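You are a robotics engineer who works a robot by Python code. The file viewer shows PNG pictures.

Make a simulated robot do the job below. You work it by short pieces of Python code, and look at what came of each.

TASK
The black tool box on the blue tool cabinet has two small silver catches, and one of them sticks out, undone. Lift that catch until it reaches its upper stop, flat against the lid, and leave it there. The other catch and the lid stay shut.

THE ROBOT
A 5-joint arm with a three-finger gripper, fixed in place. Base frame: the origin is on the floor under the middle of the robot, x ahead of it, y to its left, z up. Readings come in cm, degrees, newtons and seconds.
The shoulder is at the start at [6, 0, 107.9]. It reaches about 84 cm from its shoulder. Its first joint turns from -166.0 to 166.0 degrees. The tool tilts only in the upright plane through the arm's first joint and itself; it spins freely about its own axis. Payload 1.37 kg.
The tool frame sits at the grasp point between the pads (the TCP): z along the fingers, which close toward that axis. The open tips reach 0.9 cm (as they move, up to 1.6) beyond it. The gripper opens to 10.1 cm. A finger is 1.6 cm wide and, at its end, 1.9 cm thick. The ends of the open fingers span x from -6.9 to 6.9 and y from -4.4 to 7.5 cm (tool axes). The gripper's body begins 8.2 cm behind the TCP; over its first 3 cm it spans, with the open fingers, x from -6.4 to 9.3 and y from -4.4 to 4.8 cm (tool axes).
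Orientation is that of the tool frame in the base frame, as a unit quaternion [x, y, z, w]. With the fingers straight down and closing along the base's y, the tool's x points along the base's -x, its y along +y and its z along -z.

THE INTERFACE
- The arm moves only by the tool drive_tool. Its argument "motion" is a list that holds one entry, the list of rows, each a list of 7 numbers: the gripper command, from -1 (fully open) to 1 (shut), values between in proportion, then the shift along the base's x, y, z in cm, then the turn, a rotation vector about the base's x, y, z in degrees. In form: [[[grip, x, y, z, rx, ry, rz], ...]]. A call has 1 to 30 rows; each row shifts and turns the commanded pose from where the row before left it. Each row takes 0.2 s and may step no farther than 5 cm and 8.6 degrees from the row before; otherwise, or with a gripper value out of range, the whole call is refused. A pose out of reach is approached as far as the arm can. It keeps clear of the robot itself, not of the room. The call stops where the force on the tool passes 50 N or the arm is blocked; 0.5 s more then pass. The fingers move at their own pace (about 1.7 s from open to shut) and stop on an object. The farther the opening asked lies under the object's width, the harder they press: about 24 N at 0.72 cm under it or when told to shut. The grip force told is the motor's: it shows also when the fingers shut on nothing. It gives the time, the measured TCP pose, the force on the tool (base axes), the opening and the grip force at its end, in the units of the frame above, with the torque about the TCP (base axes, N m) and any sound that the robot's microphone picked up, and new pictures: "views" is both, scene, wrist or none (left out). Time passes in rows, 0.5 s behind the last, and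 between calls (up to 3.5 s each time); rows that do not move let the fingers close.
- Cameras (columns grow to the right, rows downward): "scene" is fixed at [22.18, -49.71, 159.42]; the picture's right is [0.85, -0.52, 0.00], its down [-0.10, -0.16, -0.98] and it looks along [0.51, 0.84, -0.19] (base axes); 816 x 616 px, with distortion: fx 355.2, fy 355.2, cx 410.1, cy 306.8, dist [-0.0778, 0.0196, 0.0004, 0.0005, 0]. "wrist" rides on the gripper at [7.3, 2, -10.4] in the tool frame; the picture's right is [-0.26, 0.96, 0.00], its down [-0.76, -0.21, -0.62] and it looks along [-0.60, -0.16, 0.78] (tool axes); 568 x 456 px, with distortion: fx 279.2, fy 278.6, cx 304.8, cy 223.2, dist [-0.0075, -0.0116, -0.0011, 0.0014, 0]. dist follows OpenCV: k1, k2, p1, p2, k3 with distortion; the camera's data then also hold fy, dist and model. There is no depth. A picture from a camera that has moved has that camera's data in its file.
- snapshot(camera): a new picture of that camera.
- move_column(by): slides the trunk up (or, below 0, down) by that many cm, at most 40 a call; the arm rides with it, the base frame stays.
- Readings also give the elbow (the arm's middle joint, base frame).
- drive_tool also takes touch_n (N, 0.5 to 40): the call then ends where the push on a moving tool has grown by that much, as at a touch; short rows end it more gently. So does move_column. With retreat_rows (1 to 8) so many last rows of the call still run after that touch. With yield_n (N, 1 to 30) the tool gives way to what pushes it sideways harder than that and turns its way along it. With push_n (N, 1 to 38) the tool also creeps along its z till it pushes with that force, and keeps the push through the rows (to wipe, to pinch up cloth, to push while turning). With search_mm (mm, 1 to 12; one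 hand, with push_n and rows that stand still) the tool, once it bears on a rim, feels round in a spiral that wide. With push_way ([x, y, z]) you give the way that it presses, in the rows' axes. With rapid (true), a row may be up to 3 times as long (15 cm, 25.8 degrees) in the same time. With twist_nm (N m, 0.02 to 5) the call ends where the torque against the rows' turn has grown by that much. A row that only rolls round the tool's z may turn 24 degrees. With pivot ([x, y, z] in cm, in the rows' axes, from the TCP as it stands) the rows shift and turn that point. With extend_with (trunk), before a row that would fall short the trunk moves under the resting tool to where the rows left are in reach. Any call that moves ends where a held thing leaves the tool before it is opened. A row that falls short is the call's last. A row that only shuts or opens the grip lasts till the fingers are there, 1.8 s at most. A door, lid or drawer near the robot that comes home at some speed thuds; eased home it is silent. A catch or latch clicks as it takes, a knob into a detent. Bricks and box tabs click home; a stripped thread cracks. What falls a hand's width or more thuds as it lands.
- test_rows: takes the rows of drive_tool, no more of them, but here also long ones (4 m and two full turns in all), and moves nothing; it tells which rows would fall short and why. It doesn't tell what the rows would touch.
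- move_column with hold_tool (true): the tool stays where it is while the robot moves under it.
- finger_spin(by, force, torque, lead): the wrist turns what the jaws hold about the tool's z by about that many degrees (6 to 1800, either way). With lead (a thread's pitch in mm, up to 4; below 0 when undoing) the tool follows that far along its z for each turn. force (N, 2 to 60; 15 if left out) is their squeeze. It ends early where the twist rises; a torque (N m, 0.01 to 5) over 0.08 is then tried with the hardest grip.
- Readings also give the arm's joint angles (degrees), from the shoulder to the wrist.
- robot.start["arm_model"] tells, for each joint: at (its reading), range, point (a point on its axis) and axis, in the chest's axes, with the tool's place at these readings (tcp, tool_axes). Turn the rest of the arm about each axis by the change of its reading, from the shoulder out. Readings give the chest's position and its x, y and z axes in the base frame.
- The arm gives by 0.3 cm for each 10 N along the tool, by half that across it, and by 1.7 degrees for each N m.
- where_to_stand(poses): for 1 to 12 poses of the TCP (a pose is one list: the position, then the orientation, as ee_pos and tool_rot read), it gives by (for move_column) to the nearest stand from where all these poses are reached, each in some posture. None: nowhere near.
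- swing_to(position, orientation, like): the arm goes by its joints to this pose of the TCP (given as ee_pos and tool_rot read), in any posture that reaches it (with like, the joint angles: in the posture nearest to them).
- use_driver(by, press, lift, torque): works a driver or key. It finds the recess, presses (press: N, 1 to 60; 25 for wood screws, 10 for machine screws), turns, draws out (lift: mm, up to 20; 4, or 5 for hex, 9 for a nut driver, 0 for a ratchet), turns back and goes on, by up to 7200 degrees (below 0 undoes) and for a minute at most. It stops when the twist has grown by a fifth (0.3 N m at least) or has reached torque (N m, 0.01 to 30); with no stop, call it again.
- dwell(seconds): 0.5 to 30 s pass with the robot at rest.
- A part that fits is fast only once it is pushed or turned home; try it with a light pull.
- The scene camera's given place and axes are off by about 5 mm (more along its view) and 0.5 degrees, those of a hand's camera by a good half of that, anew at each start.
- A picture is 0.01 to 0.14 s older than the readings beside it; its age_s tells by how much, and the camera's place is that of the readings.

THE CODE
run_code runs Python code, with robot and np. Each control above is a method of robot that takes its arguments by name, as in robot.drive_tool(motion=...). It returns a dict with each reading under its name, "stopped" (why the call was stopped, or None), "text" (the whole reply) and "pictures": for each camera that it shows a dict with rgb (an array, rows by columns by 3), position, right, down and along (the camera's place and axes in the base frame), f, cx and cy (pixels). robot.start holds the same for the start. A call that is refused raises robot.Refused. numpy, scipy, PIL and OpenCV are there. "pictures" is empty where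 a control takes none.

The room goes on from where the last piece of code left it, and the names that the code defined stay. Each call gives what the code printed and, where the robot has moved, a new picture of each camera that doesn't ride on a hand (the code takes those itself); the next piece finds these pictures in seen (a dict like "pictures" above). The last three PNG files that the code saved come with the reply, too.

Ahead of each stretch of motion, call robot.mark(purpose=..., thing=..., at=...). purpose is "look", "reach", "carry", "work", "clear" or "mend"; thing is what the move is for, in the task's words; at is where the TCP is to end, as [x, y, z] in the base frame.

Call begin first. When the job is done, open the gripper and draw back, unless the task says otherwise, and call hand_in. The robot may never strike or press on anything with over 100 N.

Request:
begin()

```text
The code runs in /workdir/runs/start0.
t: 0.0
ee_pos: [31.63, 18.77, 130.44]
tool_rot: [0.001, 1.0, -0.002, 0.0]
ft_force: [-0.2, -0.9, 0.2]
wrist_torque: [0.0, 0.02, 0.03]
finger_gap: 9.83
gripper_force: 0.0
joint angles: [-35.9, 9.1, 0.0, 58.3, 0.0, 112.6, 35.9]
elbow: [13.13, 5.32, 140.65]
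trunk travel left (down, up): [-47.8, 11.2]
chest position: [0.04, 0.1, 107.86]
chest axes: [[1.0, 0.0, 0.0005], [0.0, 1.0, -0.0011], [-0.0005, 0.0011, 1.0]]
at 0 s; pictures: scene
```

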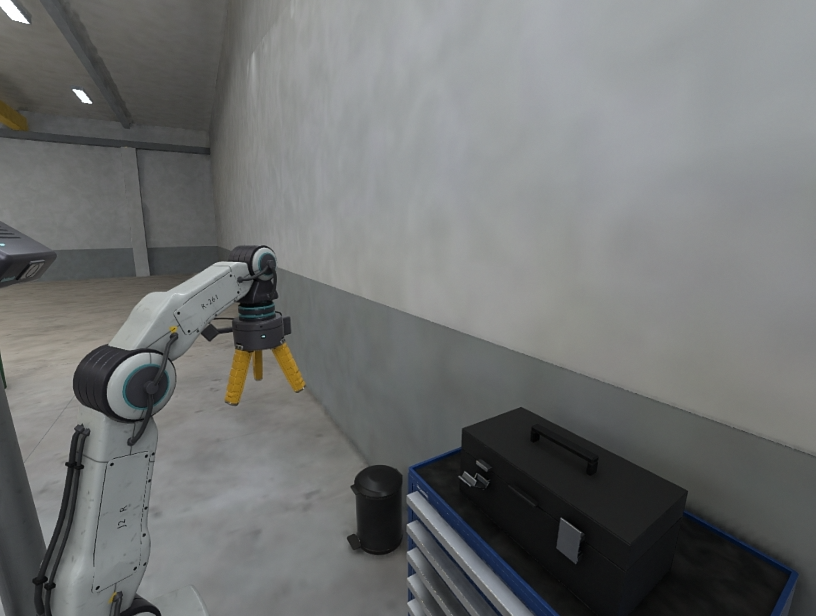

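```python
from PIL import Image
import cv2
s=robot.start
print({k:v for k,v in s.items() if k not in('pictures','text')})
p=s['pictures']['scene']
print({k:v for k,v in p.items() if k!='rgb'})
im=Image.fromarray(p['rgb'])
im.crop((440,390,700,616)).resize((1300,1130),Image.BICUBIC).save('a.png')
im.crop((450,450,510,500)).resize((1200,1000),Image.BICUBIC).save('b.png')
w=robot.snapshot(camera='wrist')
pw=w['pictures']['wrist']
print({k:v for k,v in pw.items() if k!='rgb'})
Image.fromarray(pw['rgb']).save('c.png')
```

```text
{'stopped': None, 't': 0.0, 'ee_pos': [31.63, 18.77, 130.44], 'tool_rot': [0.001, 1.0, -0.002, 0.0], 'ft_force': [-0.2, -0.9, 0.2], 'wrist_torque': [0.0, 0.02, 0.03], 'finger_gap': 9.83, 'gripper_force': 0.0, 'joint angles': [-35.9, 9.1, 0.0, 58.3, 0.0, 112.6, 35.9], 'elbow': [13.13, 5.32, 140.65], 'trunk travel left (down, up)': [-47.8, 11.2], 'chest position': [0.04, 0.1, 107.86], 'chest axes': [[1.0, 0.0, 0.0005], [0.0, 1.0, -0.0011], [-0.0005, 0.0011, 1.0]], 'arm_model': {'at': [-35.86, 9.13, 0.0, 58.28, 0.0, 112.59, 35.86], 'range': [[-164.0, 164.0], [-84.0, 118.0], [0.0, 0.0], [2.0, 147.0], [0.0, 0.0], [-115.0, 115.0], [-172.0, 172.0]], 'point': [[6.05, -0.1, -15.63], [6.06, -0.12, 0.0], [7.36, 0.81, 10.01], [13.22, 5.01, 32.8], [18.44, 8.77, 39.27], [31.83, 18.44, 46.15], [31.83, 18.45, 39.15]], 'axis': [[-0.0005, 0.0011, -1.0], [-0.5859, 0.8104, 0.0012], [0.0, 0.0, 0.0], [-0.5859, 0.8104, 0.0012], [0.0, 0.0, 0.0], [-0.5859, 0.8104, 0.0012], [-0.0005, 0.0011, -1.0]], 'slides': [False, False, False, False, False, False, False], 'tcp': [31.82, 18.47, 22.66], 'tool_axes': [[-1.0, 0.0, 0.0005], [0.0, 1.0, 0.0011], [-0.0005, 0.0011, -1.0]]}}
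{'position': array([ 22.18, -49.71, 159.42]), 'right': array([ 0.8517, -0.524 ,  0.    ]), 'down': array([-0.1012, -0.1644, -0.9812]), 'along': array([ 0.5142,  0.8357, -0.1931]), 'f': 355.2, 'cx': 410.1, 'cy': 306.8, 'fy': 355.2, 'dist': array([-0.0778,  0.0196,  0.0004,  0.0005,  0.    ]), 'model': 'radial', 'age_s': 0.083}
{'position': array([ 24.29,  20.86, 140.9 ]), 'right': array([2.655e-01, 9.641e-01, 2.000e-04]), 'down': array([ 0.7561, -0.2084,  0.6203]), 'along': array([ 0.5981, -0.1646, -0.7844]), 'f': 279.2, 'cx': 304.8, 'cy': 223.2, 'fy': 278.6, 'dist': array([-0.0075, -0.0116, -0.0011,  0.0014,  0.    ]), 'model': 'radial', 'age_s': 0.094}
at 0 s; pictures: a.png, b.png, c.png
```

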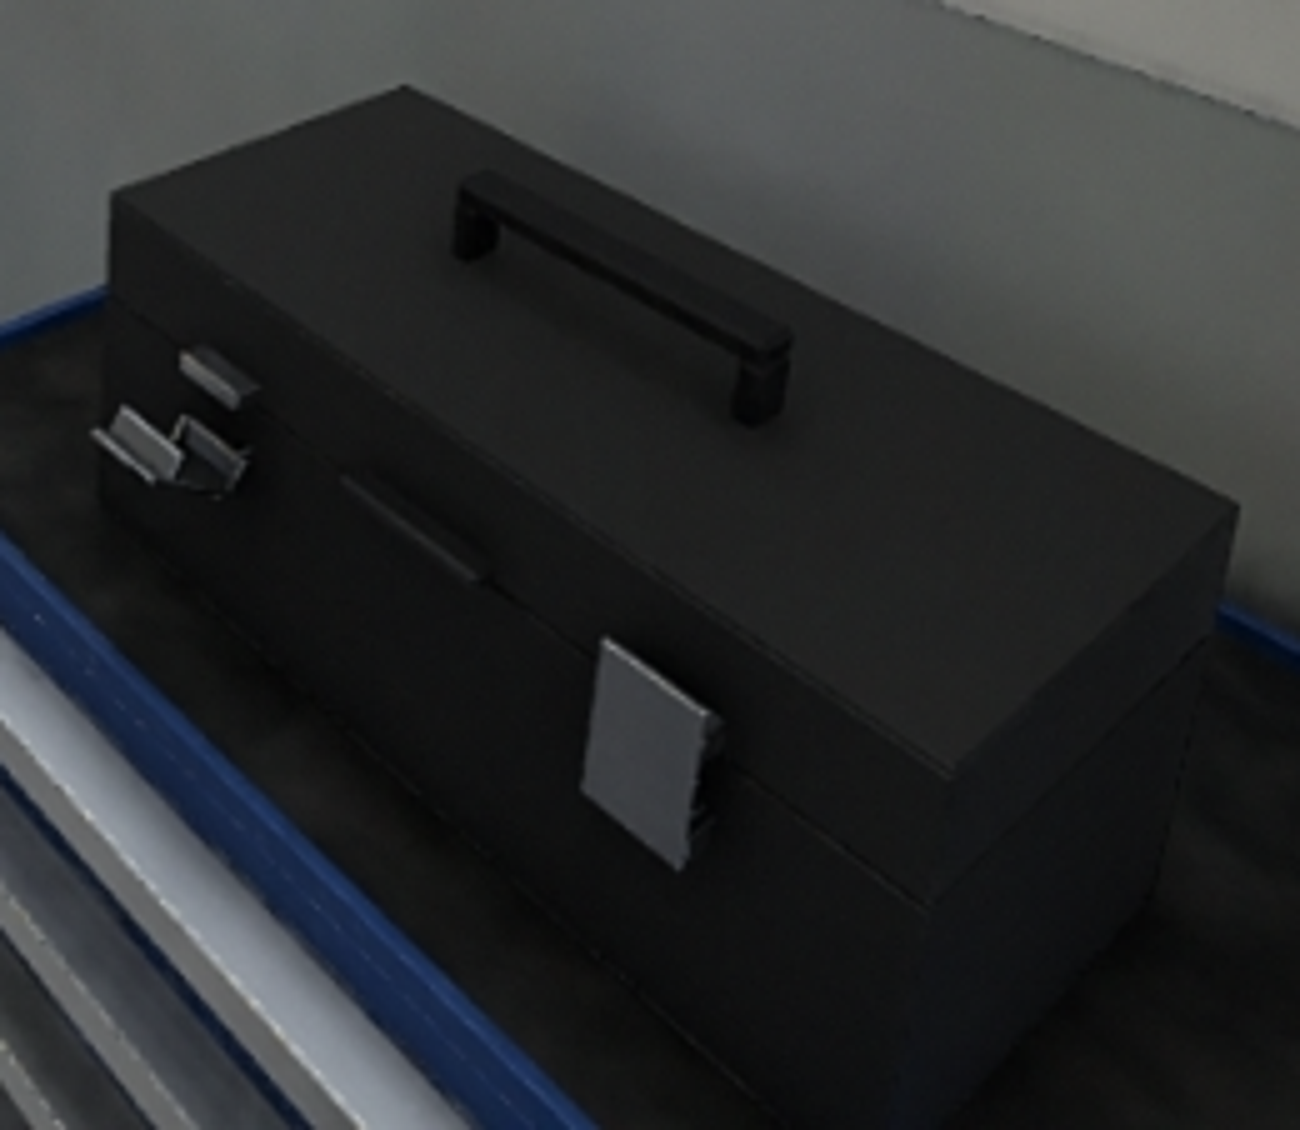

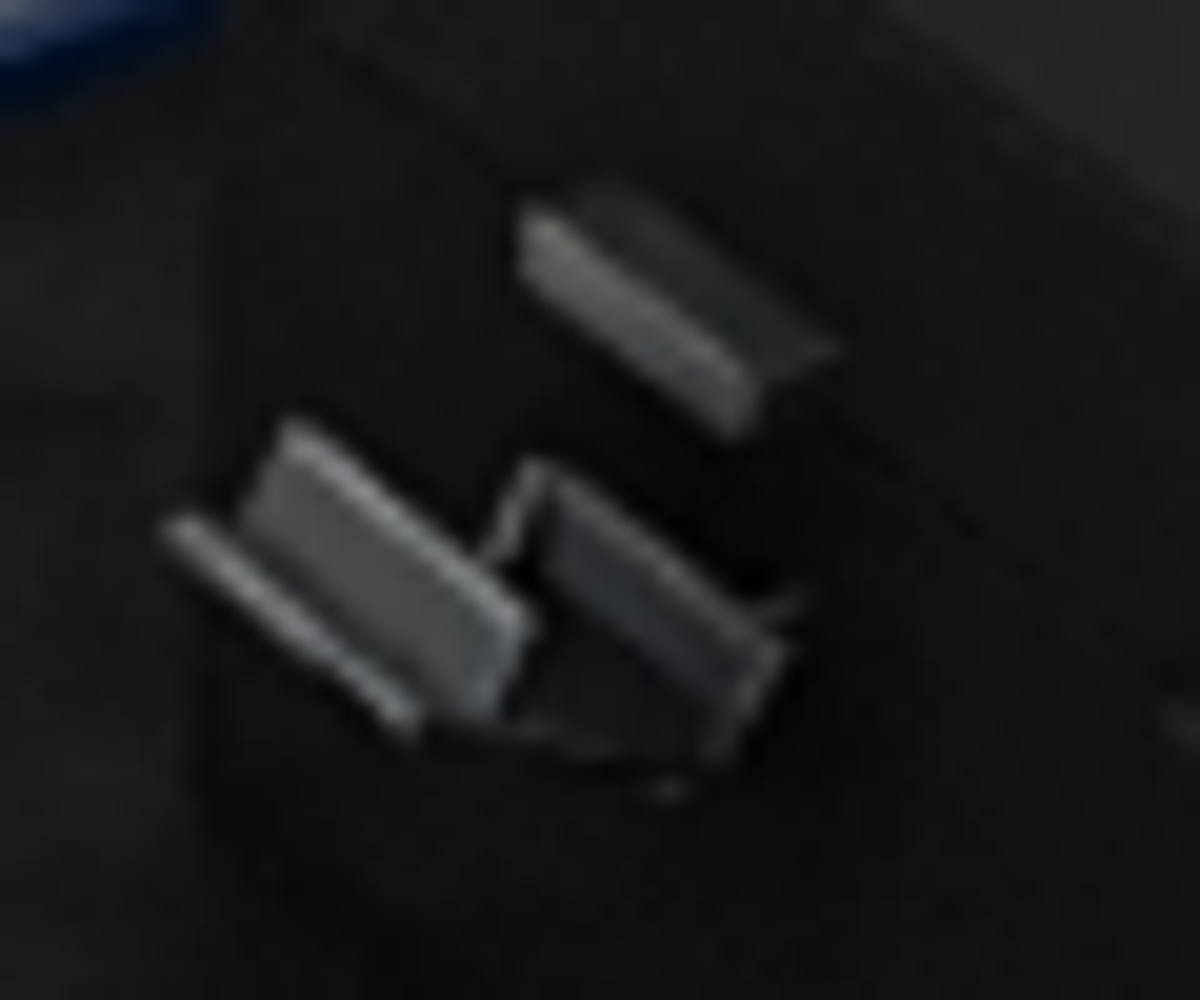

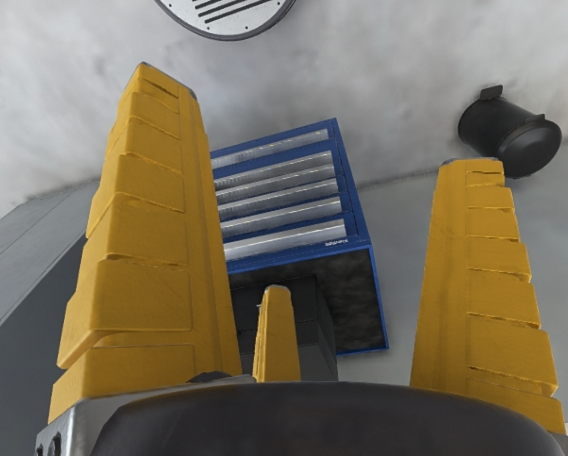

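```python
def gam(a,g=0.55): return (255*(a/255.)**g).astype(np.uint8)
def crop(p,box,sc,name,g=0.6):
    a=gam(p['rgb'],g)
    Image.fromarray(a).crop(box).resize(((box[2]-box[0])*sc,(box[3]-box[1])*sc),Image.BICUBIC).save(name)
ps=p
crop(pw,(220,220,400,390),7,'a.png')
crop(ps,(400,400,560,560),7,'b.png')
crop(ps,(520,460,816,616),4,'c.png')
```

```text
at 0 s; pictures: a.png, b.png, c.png
```

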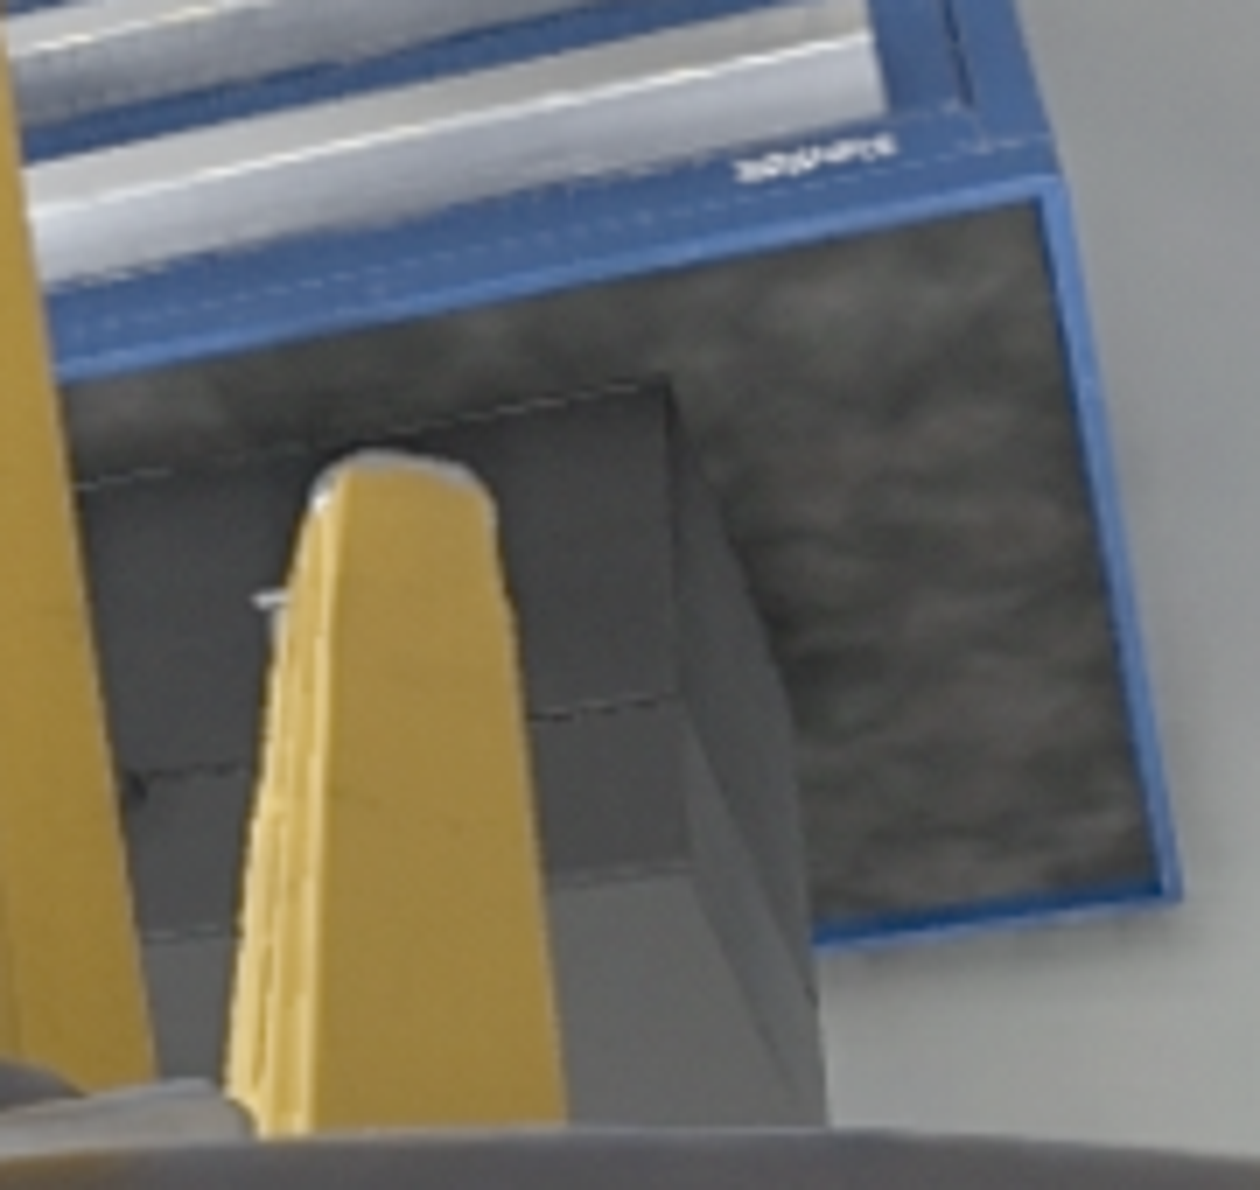

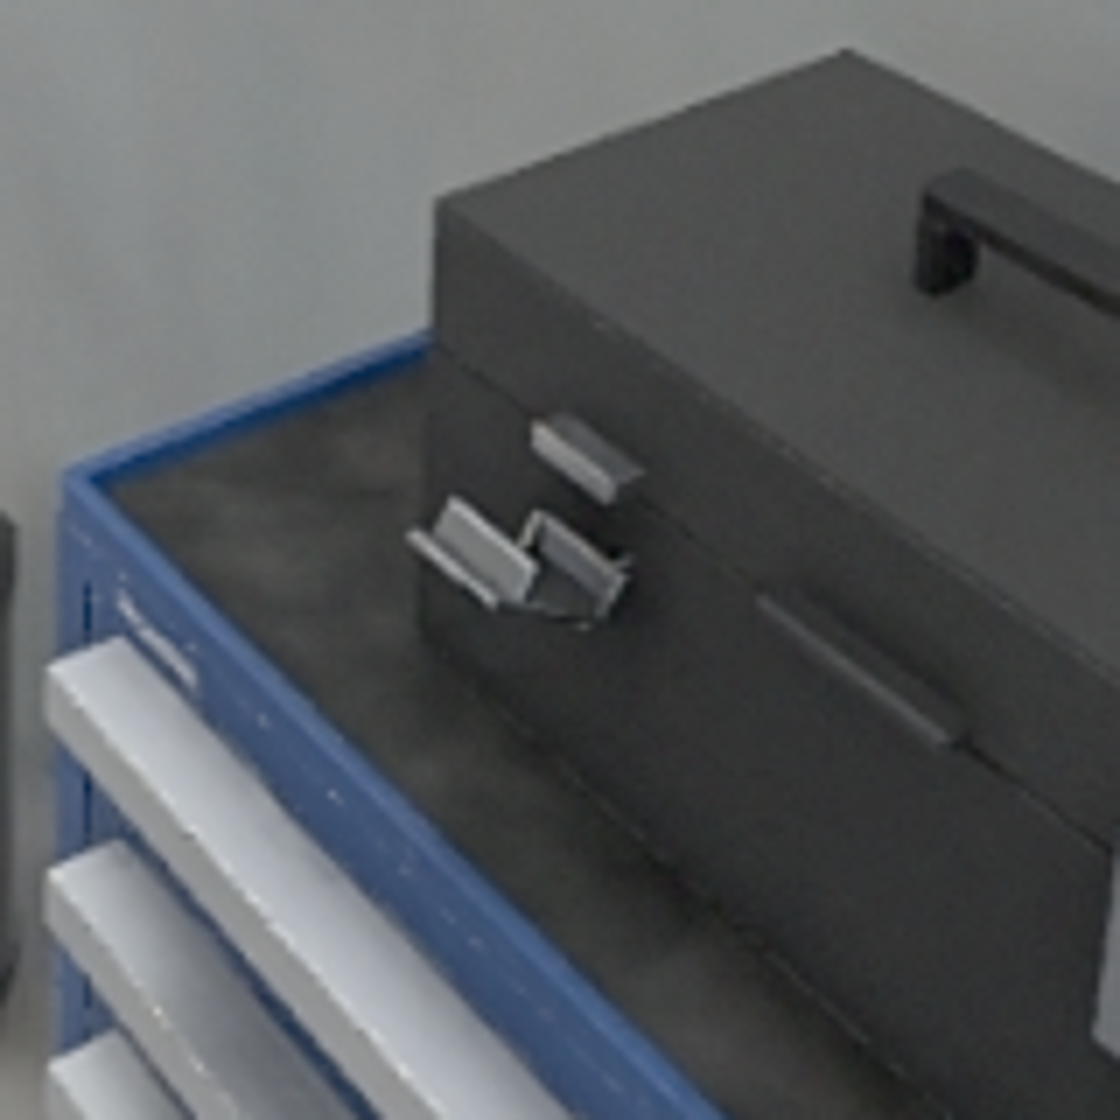

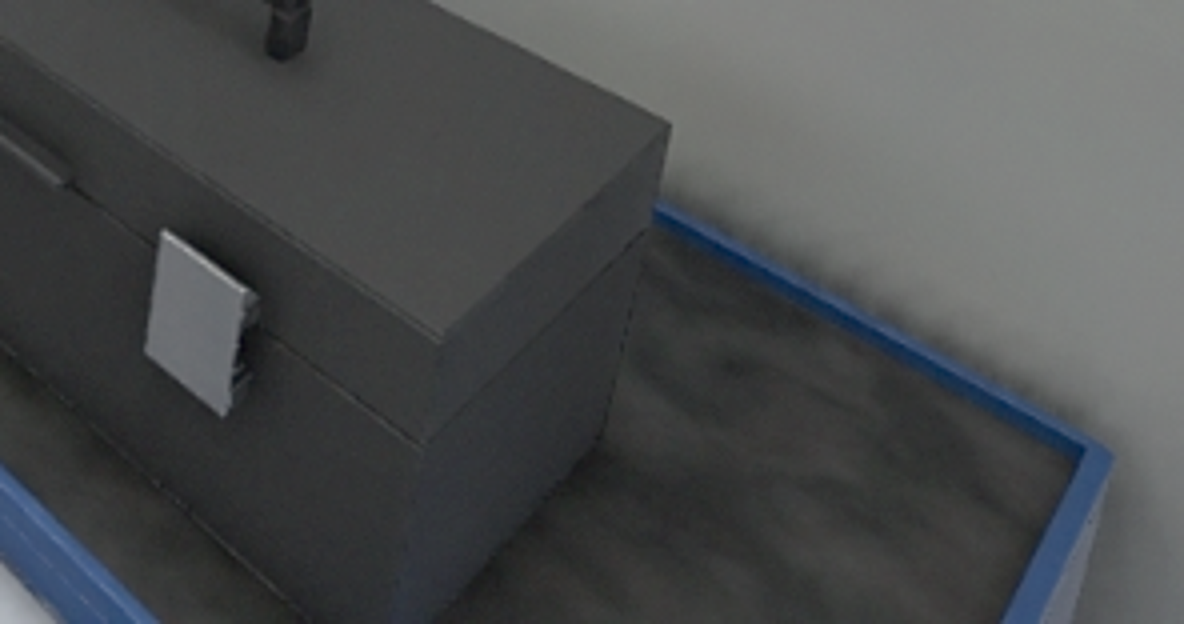

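```python
def ray(p,u,v):
    K=np.array([[p['f'],0,p['cx']],[0,p['fy'],p['cy']],[0,0,1]])
    x,y=cv2.undistortPointsIter(np.array([[[u,v]]],float),K,np.array(p['dist'],float),None,None,(3,50,1e-9))[0,0]
    d=x*p['right']+y*p['down']+p['along']
    return np.array(p['position'],float),d/np.linalg.norm(d)
def proj(p,X):
    X=np.atleast_2d(np.array(X,float))-p['position']
    c=np.stack([X@p['right'],X@p['down'],X@p['along']],1)
    K=np.array([[p['f'],0,p['cx']],[0,p['fy'],p['cy']],[0,0,1]])
    return cv2.projectPoints(c,np.zeros(3),np.zeros(3),K,np.array(p['dist'],float))[0][:,0]
def tri(*rs):
    A=np.zeros((3,3));b=np.zeros(3)
    for o,d in rs:
        M=np.eye(3)-np.outer(d,d);A+=M;b+=M@o
    X=np.linalg.solve(A,b)
    return X.round(2),[round(float(np.linalg.norm(np.cross(X-o,d))),2) for o,d in rs]
def hit(r,n,c):
    o,d=r;n=np.array(n,float);return o+d*((c-o@n)/(d@n))
W=lambda x,y: ray(pw,220+x/7-.5,220+y/7-.5)
S=lambda x,y: ray(ps,400+x/7-.5,400+y/7-.5)
S2=lambda x,y: ray(ps,520+x/4-.5,460+y/4-.5)
print('cab corner',tri(W(1062,175),S(62,472)))
print('box bottom',tri(W(668,382),S(420,640)))
print('box seam',tri(W(682,700),S(432,345)))
X,_=tri(W(692,868),S(438,203));print('box top',X,_)
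print('catch tip right',tri(W(253,600),S(495,607)))
for n,r in dict(fl=S(438,203),bl=S(848,48),fr=S2(442,340),br=S2(671,124)).items():
    print(n,hit(r,[0,0,1],X[2]).round(2))
```

```text
cab corner (array([66.74, 23.75, 97.53]), [0.1, 0.1])
box bottom (array([73.5 ,  9.78, 96.58]), [0.03, 0.03])
box seam (array([ 73.53,   9.83, 108.69]), [0.03, 0.03])
box top [ 73.61   9.96 113.96] [0.14, 0.14]
catch tip right (array([ 67.07,  -1.  , 107.78]), [0.08, 0.08])
fl [ 73.81  10.15 113.96]
bl [ 94.85  10.43 113.96]
fr [ 73.42 -30.4  113.96]
br [ 94.54 -30.25 113.96]
at 0 s; pictures: none, as the robot has not moved
```

```python
print('tip left',hit(S(407,537),[0,0,1],107.78).round(2),hit(S(407,537),[1,0,0],67.07).round(2))
for n,xy in dict(tipR=(495,607),hooktopR=(537,567),hookbaseR=(522,600),rearTopR=(628,575),rearbase=(600,615),endR=(587,627),brk=(632,557),keepOutTop=(617,485),keepOutBot=(610,503),keepIn=(645,470)).items():
    print(n,hit(S(*xy),[0,1,0],-1.0).round(2),hit(S(*xy),[0,1,0],-0.7).round(2))
for x in (71.5,72,72.5):
    print(x,[hit(S2(*xy),[1,0,0],x).round(2) for xy in [(163,230),(247,291),(224,417),(145,350)]])
from scipy.spatial.transform import Rotation as R
# average several scene pictures
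acc=[robot.snapshot(camera='scene')['pictures']['scene']['rgb'].astype(float) for i in range(8)]
pa=dict(ps);pa['rgb']=np.mean(acc,0)
crop(pa,(452,452,502,496),22,'a.png',0.5)
crop(pa,(548,510,598,570),18,'b.png',0.5)
crop(pa,(190,230,320,420),6,'c.png',0.7)
```

```text
tip left [ 66.99   3.08 107.78] [ 67.07   3.17 107.69]
tipR [ 67.1   -1.   107.86] [ 67.38  -0.7  107.54]
hooktopR [ 68.74  -1.   108.6 ] [ 69.03  -0.7  108.29]
hookbaseR [ 68.19  -1.   107.65] [ 68.48  -0.7  107.33]
rearTopR [ 72.67  -1.   106.67] [ 72.98  -0.7  106.35]
rearbase [ 71.55  -1.   105.67] [ 71.85  -0.7  105.34]
endR [ 71.01  -1.   105.46] [ 71.31  -0.7  105.12]
brk [ 72.79  -1.   107.28] [ 73.1   -0.7  106.96]
keepOutTop [ 71.93  -1.   110.24] [ 72.24  -0.7  109.94]
keepOutBot [ 71.67  -1.   109.7 ] [ 71.98  -0.7  109.39]
keepIn [ 73.11  -1.   110.32] [ 73.43  -0.7  110.02]
71.5 [array([ 71.5 , -19.55, 111.88]), array([ 71.5 , -23.64, 111.9 ]), array([ 71.5 , -23.48, 105.17]), array([ 71.5 , -19.45, 105.29])]
72 [array([ 72.  , -19.25, 111.4 ]), array([ 72.  , -23.38, 111.41]), array([ 72.  , -23.22, 104.62]), array([ 72.  , -19.15, 104.74])]
72.5 [array([ 72.5 , -18.94, 110.92]), array([ 72.5 , -23.11, 110.93]), array([ 72.5 , -22.95, 104.07]), array([ 72.5 , -18.84, 104.19])]
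at 0 s; pictures: a.png, b.png, c.png
```

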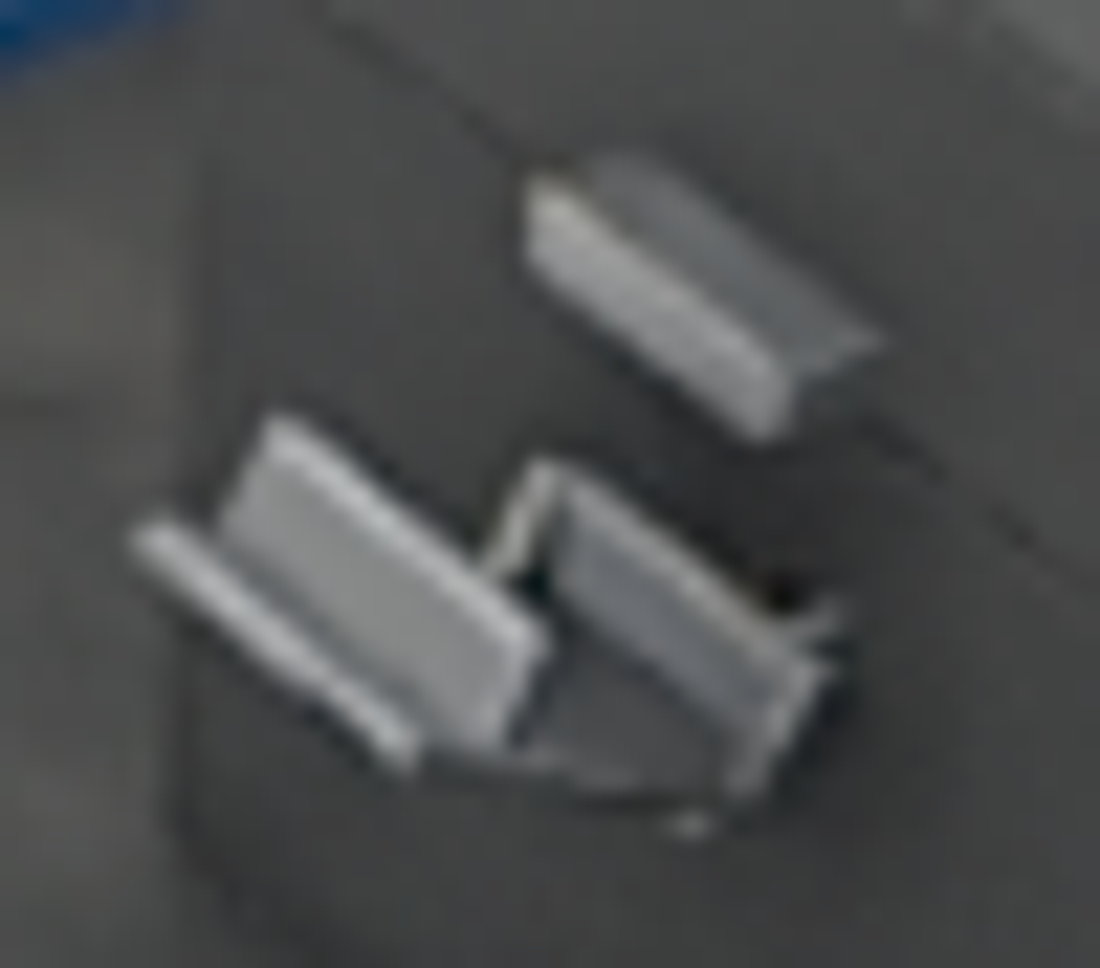

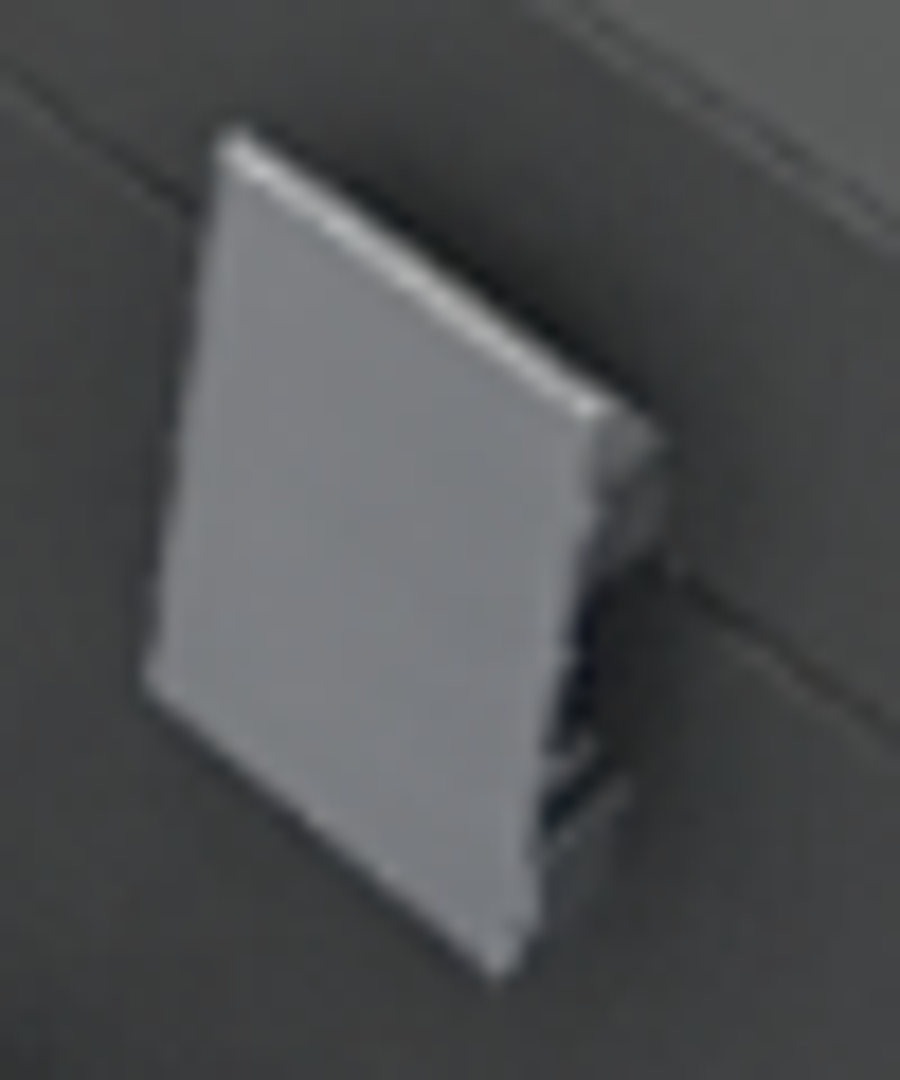

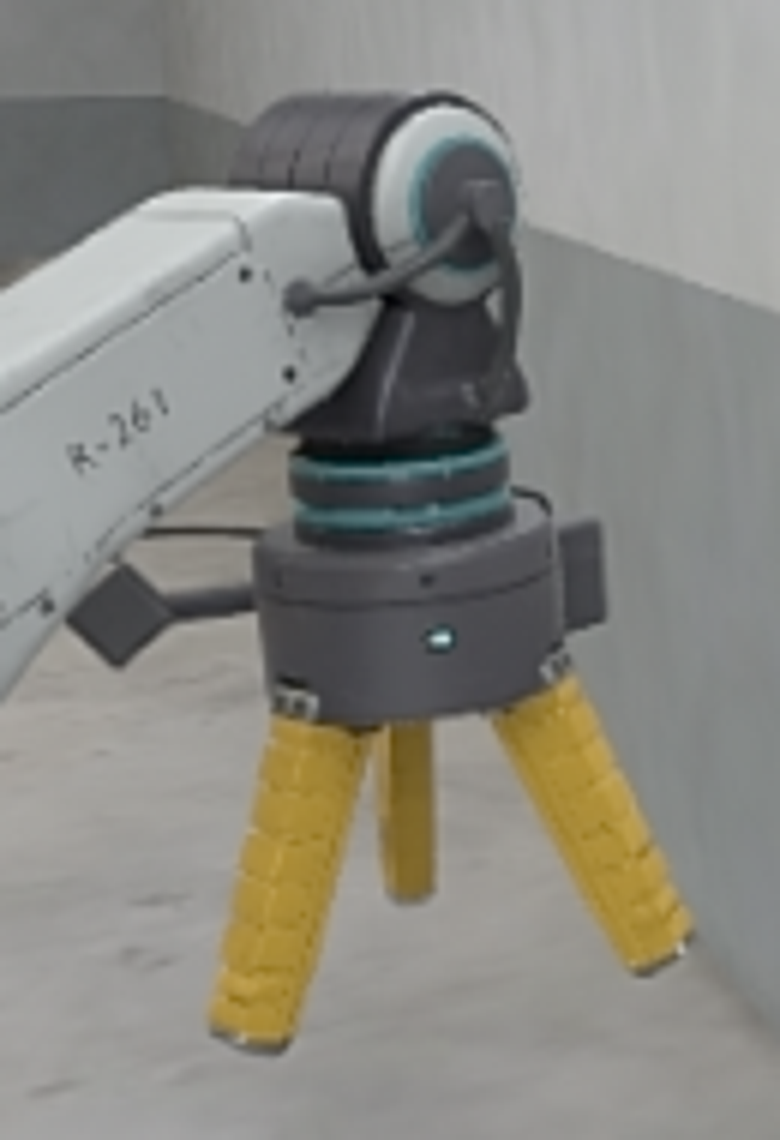

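```python
J1=np.array([6.09,0.0])
def ori(pos,pitch,roll):
    # pitch: degrees below level; roll 0: tool y to the left, 90: tool y up
    az=np.arctan2(pos[1]-J1[1],pos[0]-J1[0])
    return R.from_euler('z',az)*R.from_euler('y',90+pitch,degrees=True)*R.from_euler('z',roll,degrees=True)
def rows_from(poses,p0,r0,g):
    out=[]
    for i,(pp,rr) in enumerate(poses):
        gi=g[i] if hasattr(g,'__len__') else g
        out.append([float(gi)]+list(map(float,pp-p0))+list(map(float,(rr*r0.inv()).as_rotvec(degrees=True))))
        p0,r0=pp,rr
    return out
p0=np.array(s['ee_pos']);r0=R.from_quat(s['tool_rot'])
az0=np.degrees(np.arctan2(p0[1],p0[0]-J1[0]))
print((ori(p0,90,az0)*r0.inv()).as_rotvec(degrees=True))
P1=np.array([63.0,1.15,104.6])
print(ori(P1,7,90).as_matrix().round(3))
N=22
C1=p0+np.array([12,-5,-2]);C2=P1+np.array([-12,0.5,1.5])
poses=[]
for i in range(1,N+1):
    t=i/N;u=0.5*t+0.5*(3*t*t-2*t**3)
    pp=(1-u)**3*p0+3*u*(1-u)**2*C1+3*u*u*(1-u)*C2+u**3*P1
    k=min(1,t/0.92);k=0.6*k+0.4*(3*k*k-2*k**3)
    poses.append((pp,ori(pp,90+(7-90)*k,az0+(90-az0)*k)))
rows=rows_from(poses,p0,r0,1)
a=np.array(rows);print(np.linalg.norm(a[:,1:4],axis=1).round(1),np.linalg.norm(a[:,4:],axis=1).round(1))
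print(robot.test_rows(motion=[rows])['text'])
```

```text
[ 2.29182736e-01 -5.65815904e-15  1.14591368e-01]
[[-0.02   0.122  0.992]
 [ 1.     0.002  0.02 ]
 [-0.     0.993 -0.122]]
[1.  1.3 1.5 1.7 2.  2.2 2.4 2.6 2.8 2.9 2.9 2.9 2.8 2.7 2.5 2.3 2.  1.8
 1.6 1.4 1.1 0.9] [4.3 5.  5.6 6.1 6.6 6.9 7.1 7.2 7.3 7.2 7.  6.8 6.5 6.2 5.8 5.4 4.9 4.4
 3.9 3.4 0.7 0.1]
every row is in reach
at 0 s; pictures: scene
```

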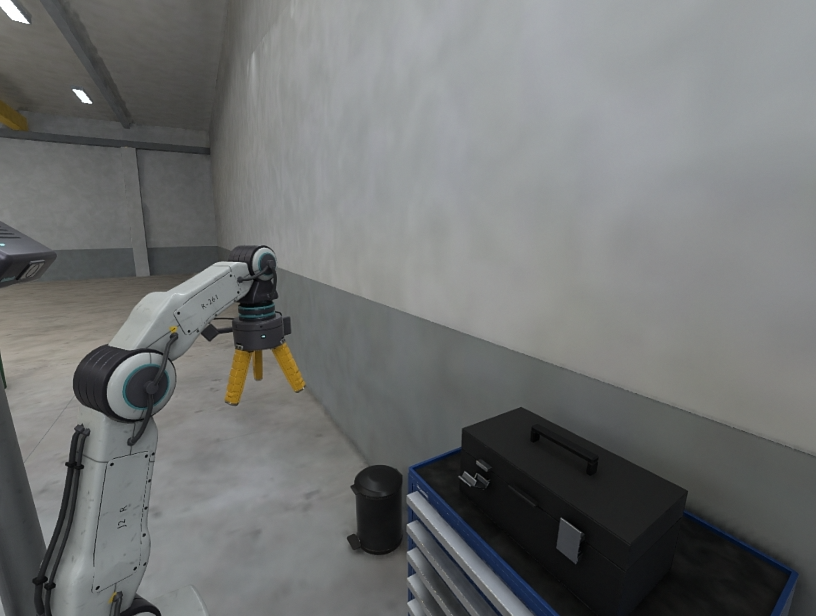

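```python
robot.mark(purpose='reach',thing='the undone silver catch',at=P1.tolist())
r=robot.drive_tool(motion=[rows],views='both')
print(r['text'])
pw1=r['pictures']['wrist'];ps1=r['pictures']['scene']
crop(pw1,(0,0,568,456),2,'a.png',0.7)
crop(ps1,(380,430,540,550),7,'b.png',0.7)
```

```text
t: 5.3
ee_pos: [63.07, 1.15, 104.69]
tool_rot: [0.523, 0.535, 0.472, 0.466]
ft_force: [-0.3, -0.5, -0.1]
wrist_torque: [-0.01, 0.02, -0.01]
finger_gap: 0.01
gripper_force: 19.9
joint angles: [-1.1, 38.5, 0.0, 126.9, 0.0, -68.6, 89.7]
elbow: [29.89, 0.56, 132.36]
joints allow a turn about the tool's z of: [80.0, -260.0]
trunk travel left (down, up): [-47.8, 11.2]
chest position: [0.08, 0.08, 107.88]
chest axes: [[1.0, 0.0, -0.0001], [0.0, 1.0, -0.0007], [0.0001, 0.0007, 1.0]]
at 5 s; pictures: scene, a.png, b.png
```

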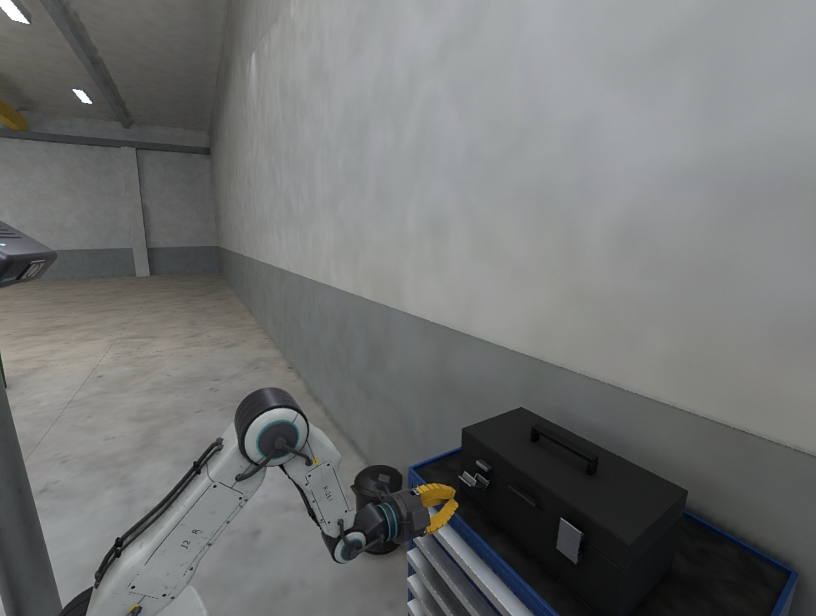

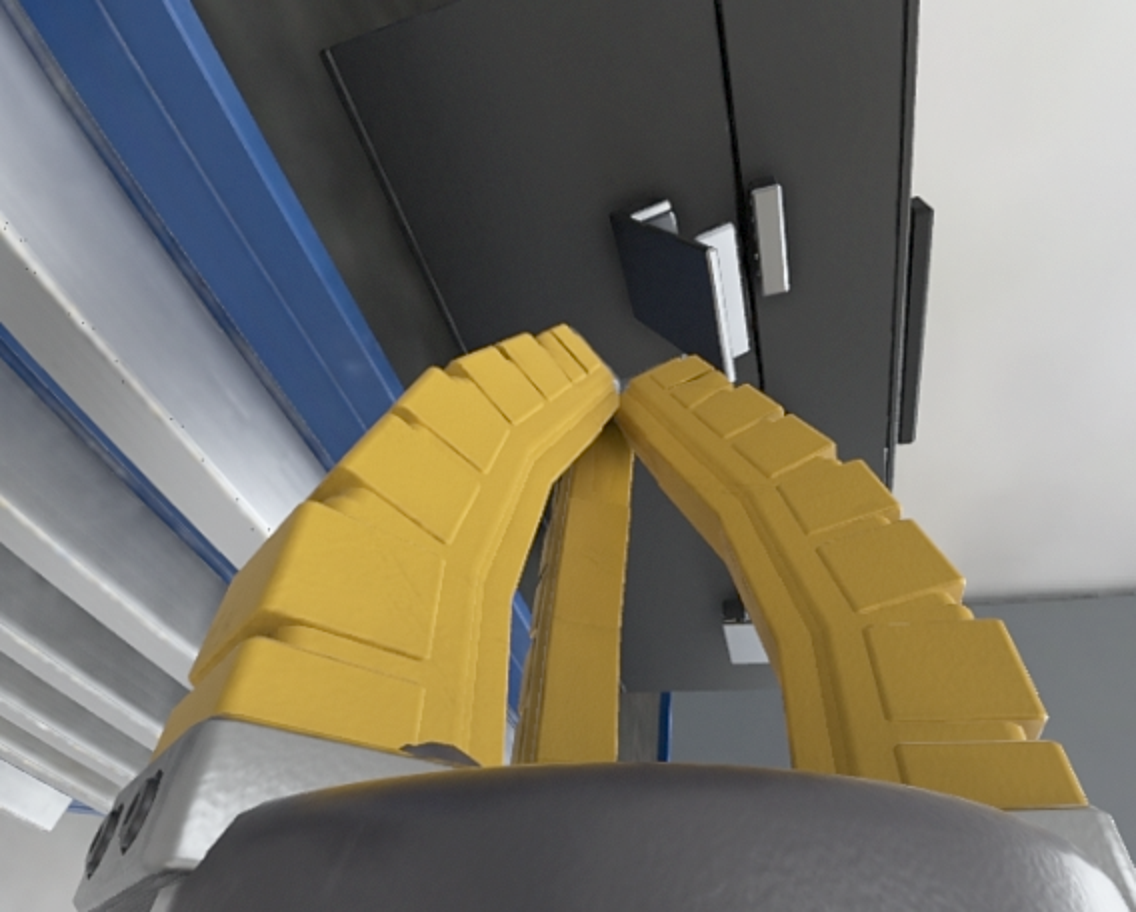

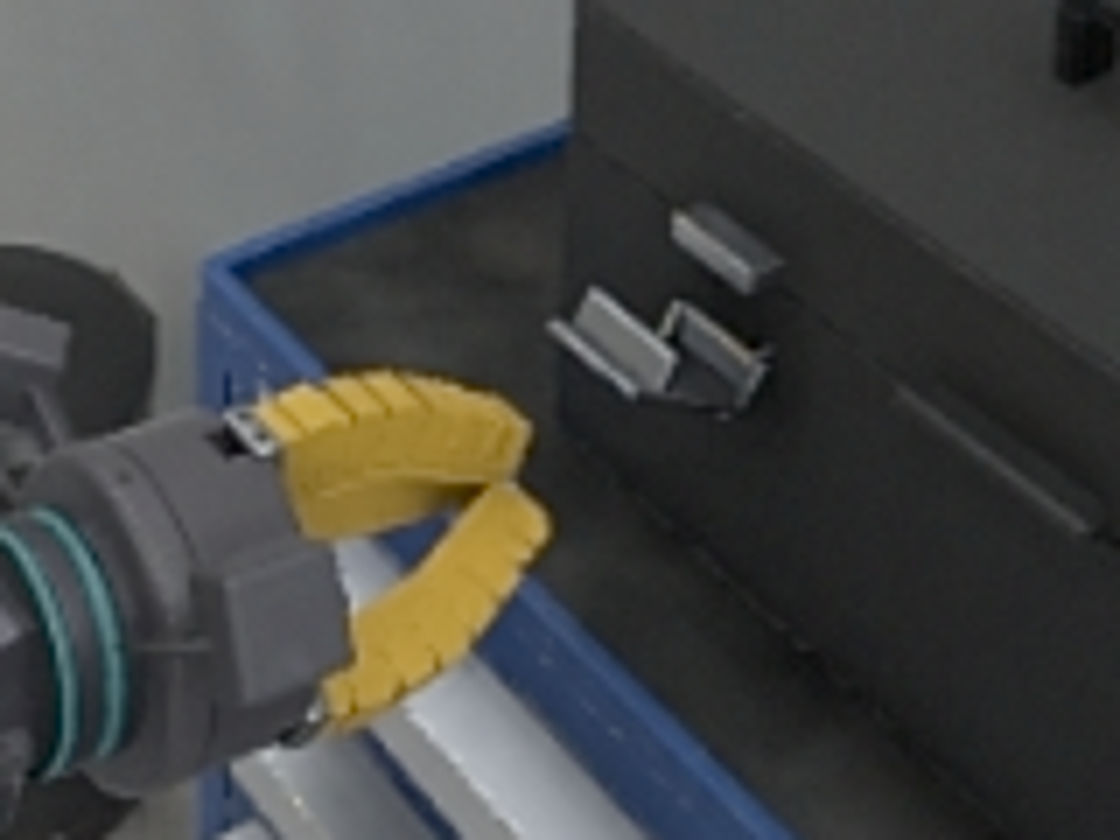

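```python
crop(pw1,(260,80,410,220),8,'a.png',0.6)
print({k:v for k,v in pw1.items() if k!='rgb'})
W1=lambda x,y: ray(pw1,x/2-.5,y/2-.5)
S1=lambda x,y: ray(ps1,380+x/7-.5,430+y/7-.5)
print('tipL',tri(W1(712,249),S(409,537)))
print('tipR',tri(W1(733,379),S(495,605)),tri(W1(733,379),W(253,600)))
print('hookL',tri(W1(732,224),S(452,497)))
print('keeperL top',tri(W1(780,184),S(535,423)))
print('keeperR top',tri(W1(789,291),S(617,483)))
print('box bottom',tri(W1(325,51),S(420,640)),tri(W1(325,51),W(668,382)))
print('plate end L',hit(W1(611,213),[0,1,0],3.15),'R',hit(W1(635,316),[0,1,0],-0.95))
print('finger top L',hit(W1(692,355),[0,1,0],1.15+0.8),tri(W1(692,355),S1(505,400)))
print('finger inner L',hit(W1(628,380),[0,1,0],1.15+0.8))
print('finger top R',hit(S1(532,430),[0,1,0],1.15-0.8))
for xy in [(750,384),(787,413),(860,460),(912,519)]:
    print(hit(W1(*xy),[0,1,0],1.15+0.85))
print(proj(pw1,r['ee_pos'])*2,(proj(ps1,r['ee_pos'])+.5-[380,430])*7)
```

```text
{'position': array([ 52.88,   8.32, 107.97]), 'right': array([ 0.1172, -0.2566,  0.9594]), 'down': array([-0.6255, -0.7694, -0.1293]), 'along': array([ 0.7713, -0.585 , -0.2507]), 'f': 279.2, 'cx': 304.8, 'cy': 223.2, 'fy': 278.6, 'dist': array([-0.0075, -0.0116, -0.0011,  0.0014,  0.    ]), 'model': 'radial', 'age_s': 0.079}
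tipL (array([ 67.24,   3.27, 107.55]), [0.01, 0.01])
tipR (array([ 67.36,  -0.72, 107.59]), [0.04, 0.04]) (array([ 67.39,  -0.99, 107.53]), [0.19, 0.19])
hookL (array([ 69.  ,   3.28, 108.2 ]), [0.11, 0.11])
keeperL top (array([ 72.28,   3.12, 109.82]), [0.08, 0.08])
keeperR top (array([ 72.37,  -0.58, 109.83]), [0.05, 0.05])
box bottom (array([73.81, 10.16, 96.15]), [0.0, 0.0]) (array([73.27,  9.97, 96.63]), [0.21, 0.21])
plate end L [ 73.34527106   3.15       104.09598079] R [ 73.52496774  -0.95       103.98372928]
finger top L [ 64.36208147   1.95       106.81748962] (array([ 64.46,   1.93, 106.85]), [0.05, 0.05])
finger inner L [ 63.71738692   1.95       105.35554197]
finger top R [ 64.24344541   0.35       107.00011518]
[ 62.68972334   2.         108.00742968]
[ 61.53178533   2.         108.58471507]
[ 60.01208384   2.         109.51125703]
[ 58.66893153   2.         109.89868718]
[[604.71151893 427.6549646 ]] [[482.77869382 492.96867917]]
at 5 s; pictures: a.png
```

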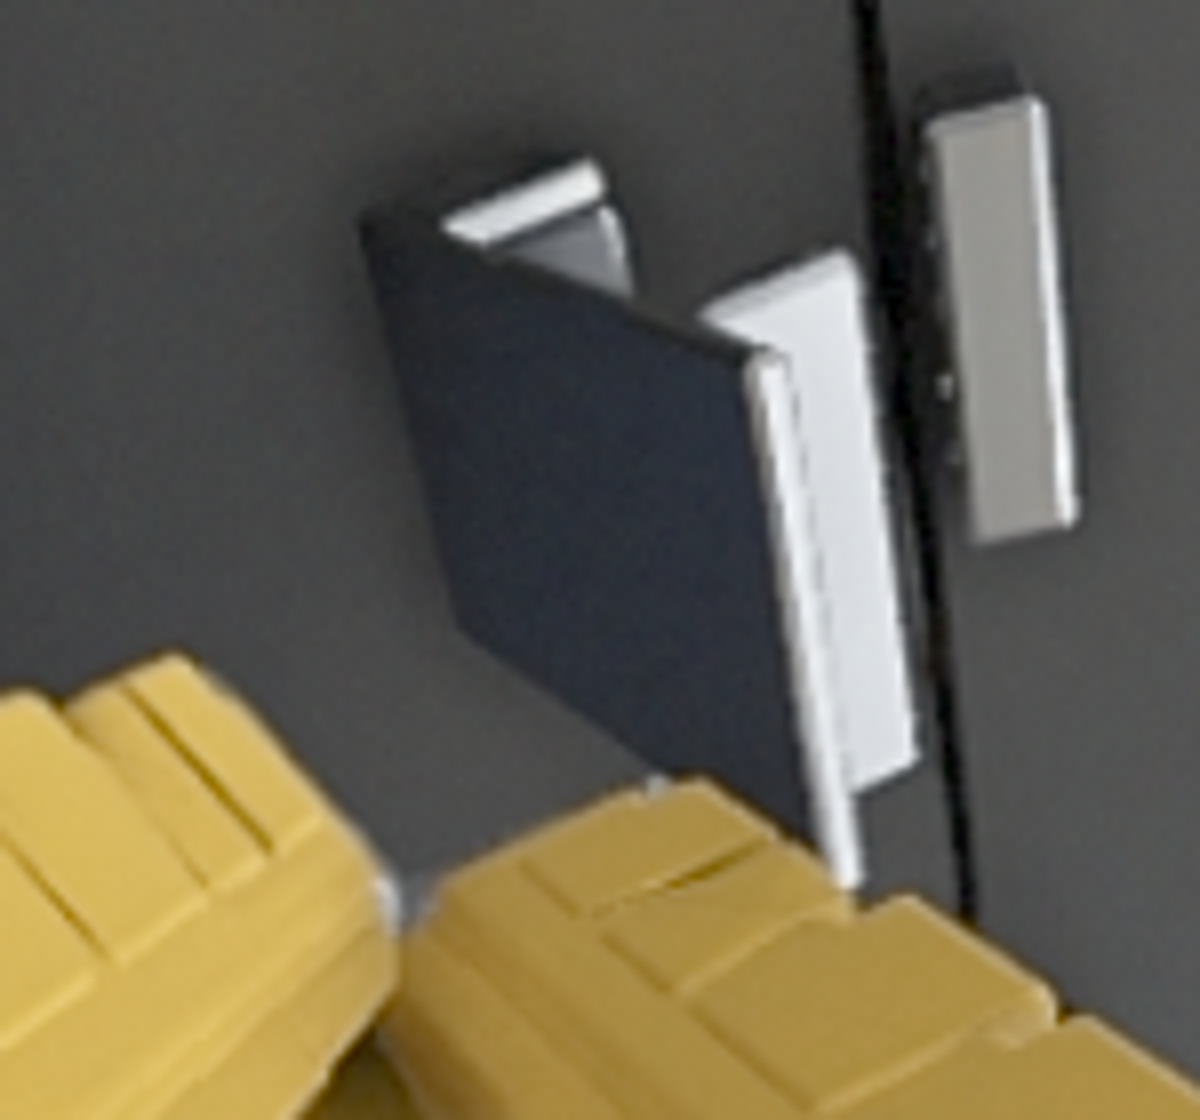

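```python
H=np.array([73.08,105.53]);E=np.array([1.35,2.15]);Y=1.2
def tcp_at(th,sd=4.9):
    t=np.radians(th);c=H+sd*np.array([-np.sin(t),np.cos(t)])+1.18*np.array([-np.cos(t),-np.sin(t)])-E
    return np.array([c[0],Y,c[1]])
pts=[np.array([x,Y,z]) for x,z in [(64.0,104.55),(65.0,104.45),(65.9,104.45),(66.4,104.55)]]
pts+=[tcp_at(t) for t in (59,54,49,44,39,34,29,24,19.5,15.5,12,9,6.5,4.5,3,1.5,0,-1.3,-2.6)]
pc=np.array(r['ee_pos'])
rows=rows_from([(q,ori(q,7,90)) for q in pts],pc,ori(P1,7,90),1)
robot.mark(purpose='work',thing='the undone silver catch',at=tcp_at(0).round(2).tolist())
r=robot.drive_tool(motion=[rows],touch_n=7,views='both')
print(r['text'])
pw2=r['pictures']['wrist'];ps2=r['pictures']['scene']
crop(pw2,(0,0,568,456),2,'a.png',0.7)
crop(ps2,(420,420,600,580),6,'b.png',0.7)
```

```text
t: 10.9
ee_pos: [70.62, 1.11, 108.29]
tool_rot: [0.523, 0.534, 0.472, 0.467]
ft_force: [-3.3, -0.1, -0.7]
wrist_torque: [0.0, -0.02, 0.04]
finger_gap: 0.01
gripper_force: 19.9
joint angles: [-1.0, 40.0, 0.0, 107.7, 0.0, -50.9, 89.7]
elbow: [30.6, 0.48, 131.72]
joints allow a turn about the tool's z of: [80.0, -260.0]
trunk travel left (down, up): [-47.8, 11.2]
chest position: [0.06, 0.09, 107.88]
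chest axes: [[1.0, 0.0, 0.0001], [0.0, 1.0, -0.0008], [-0.0001, 0.0008, 1.0]]
heard: click
at 11 s; pictures: scene, a.png, b.png
```

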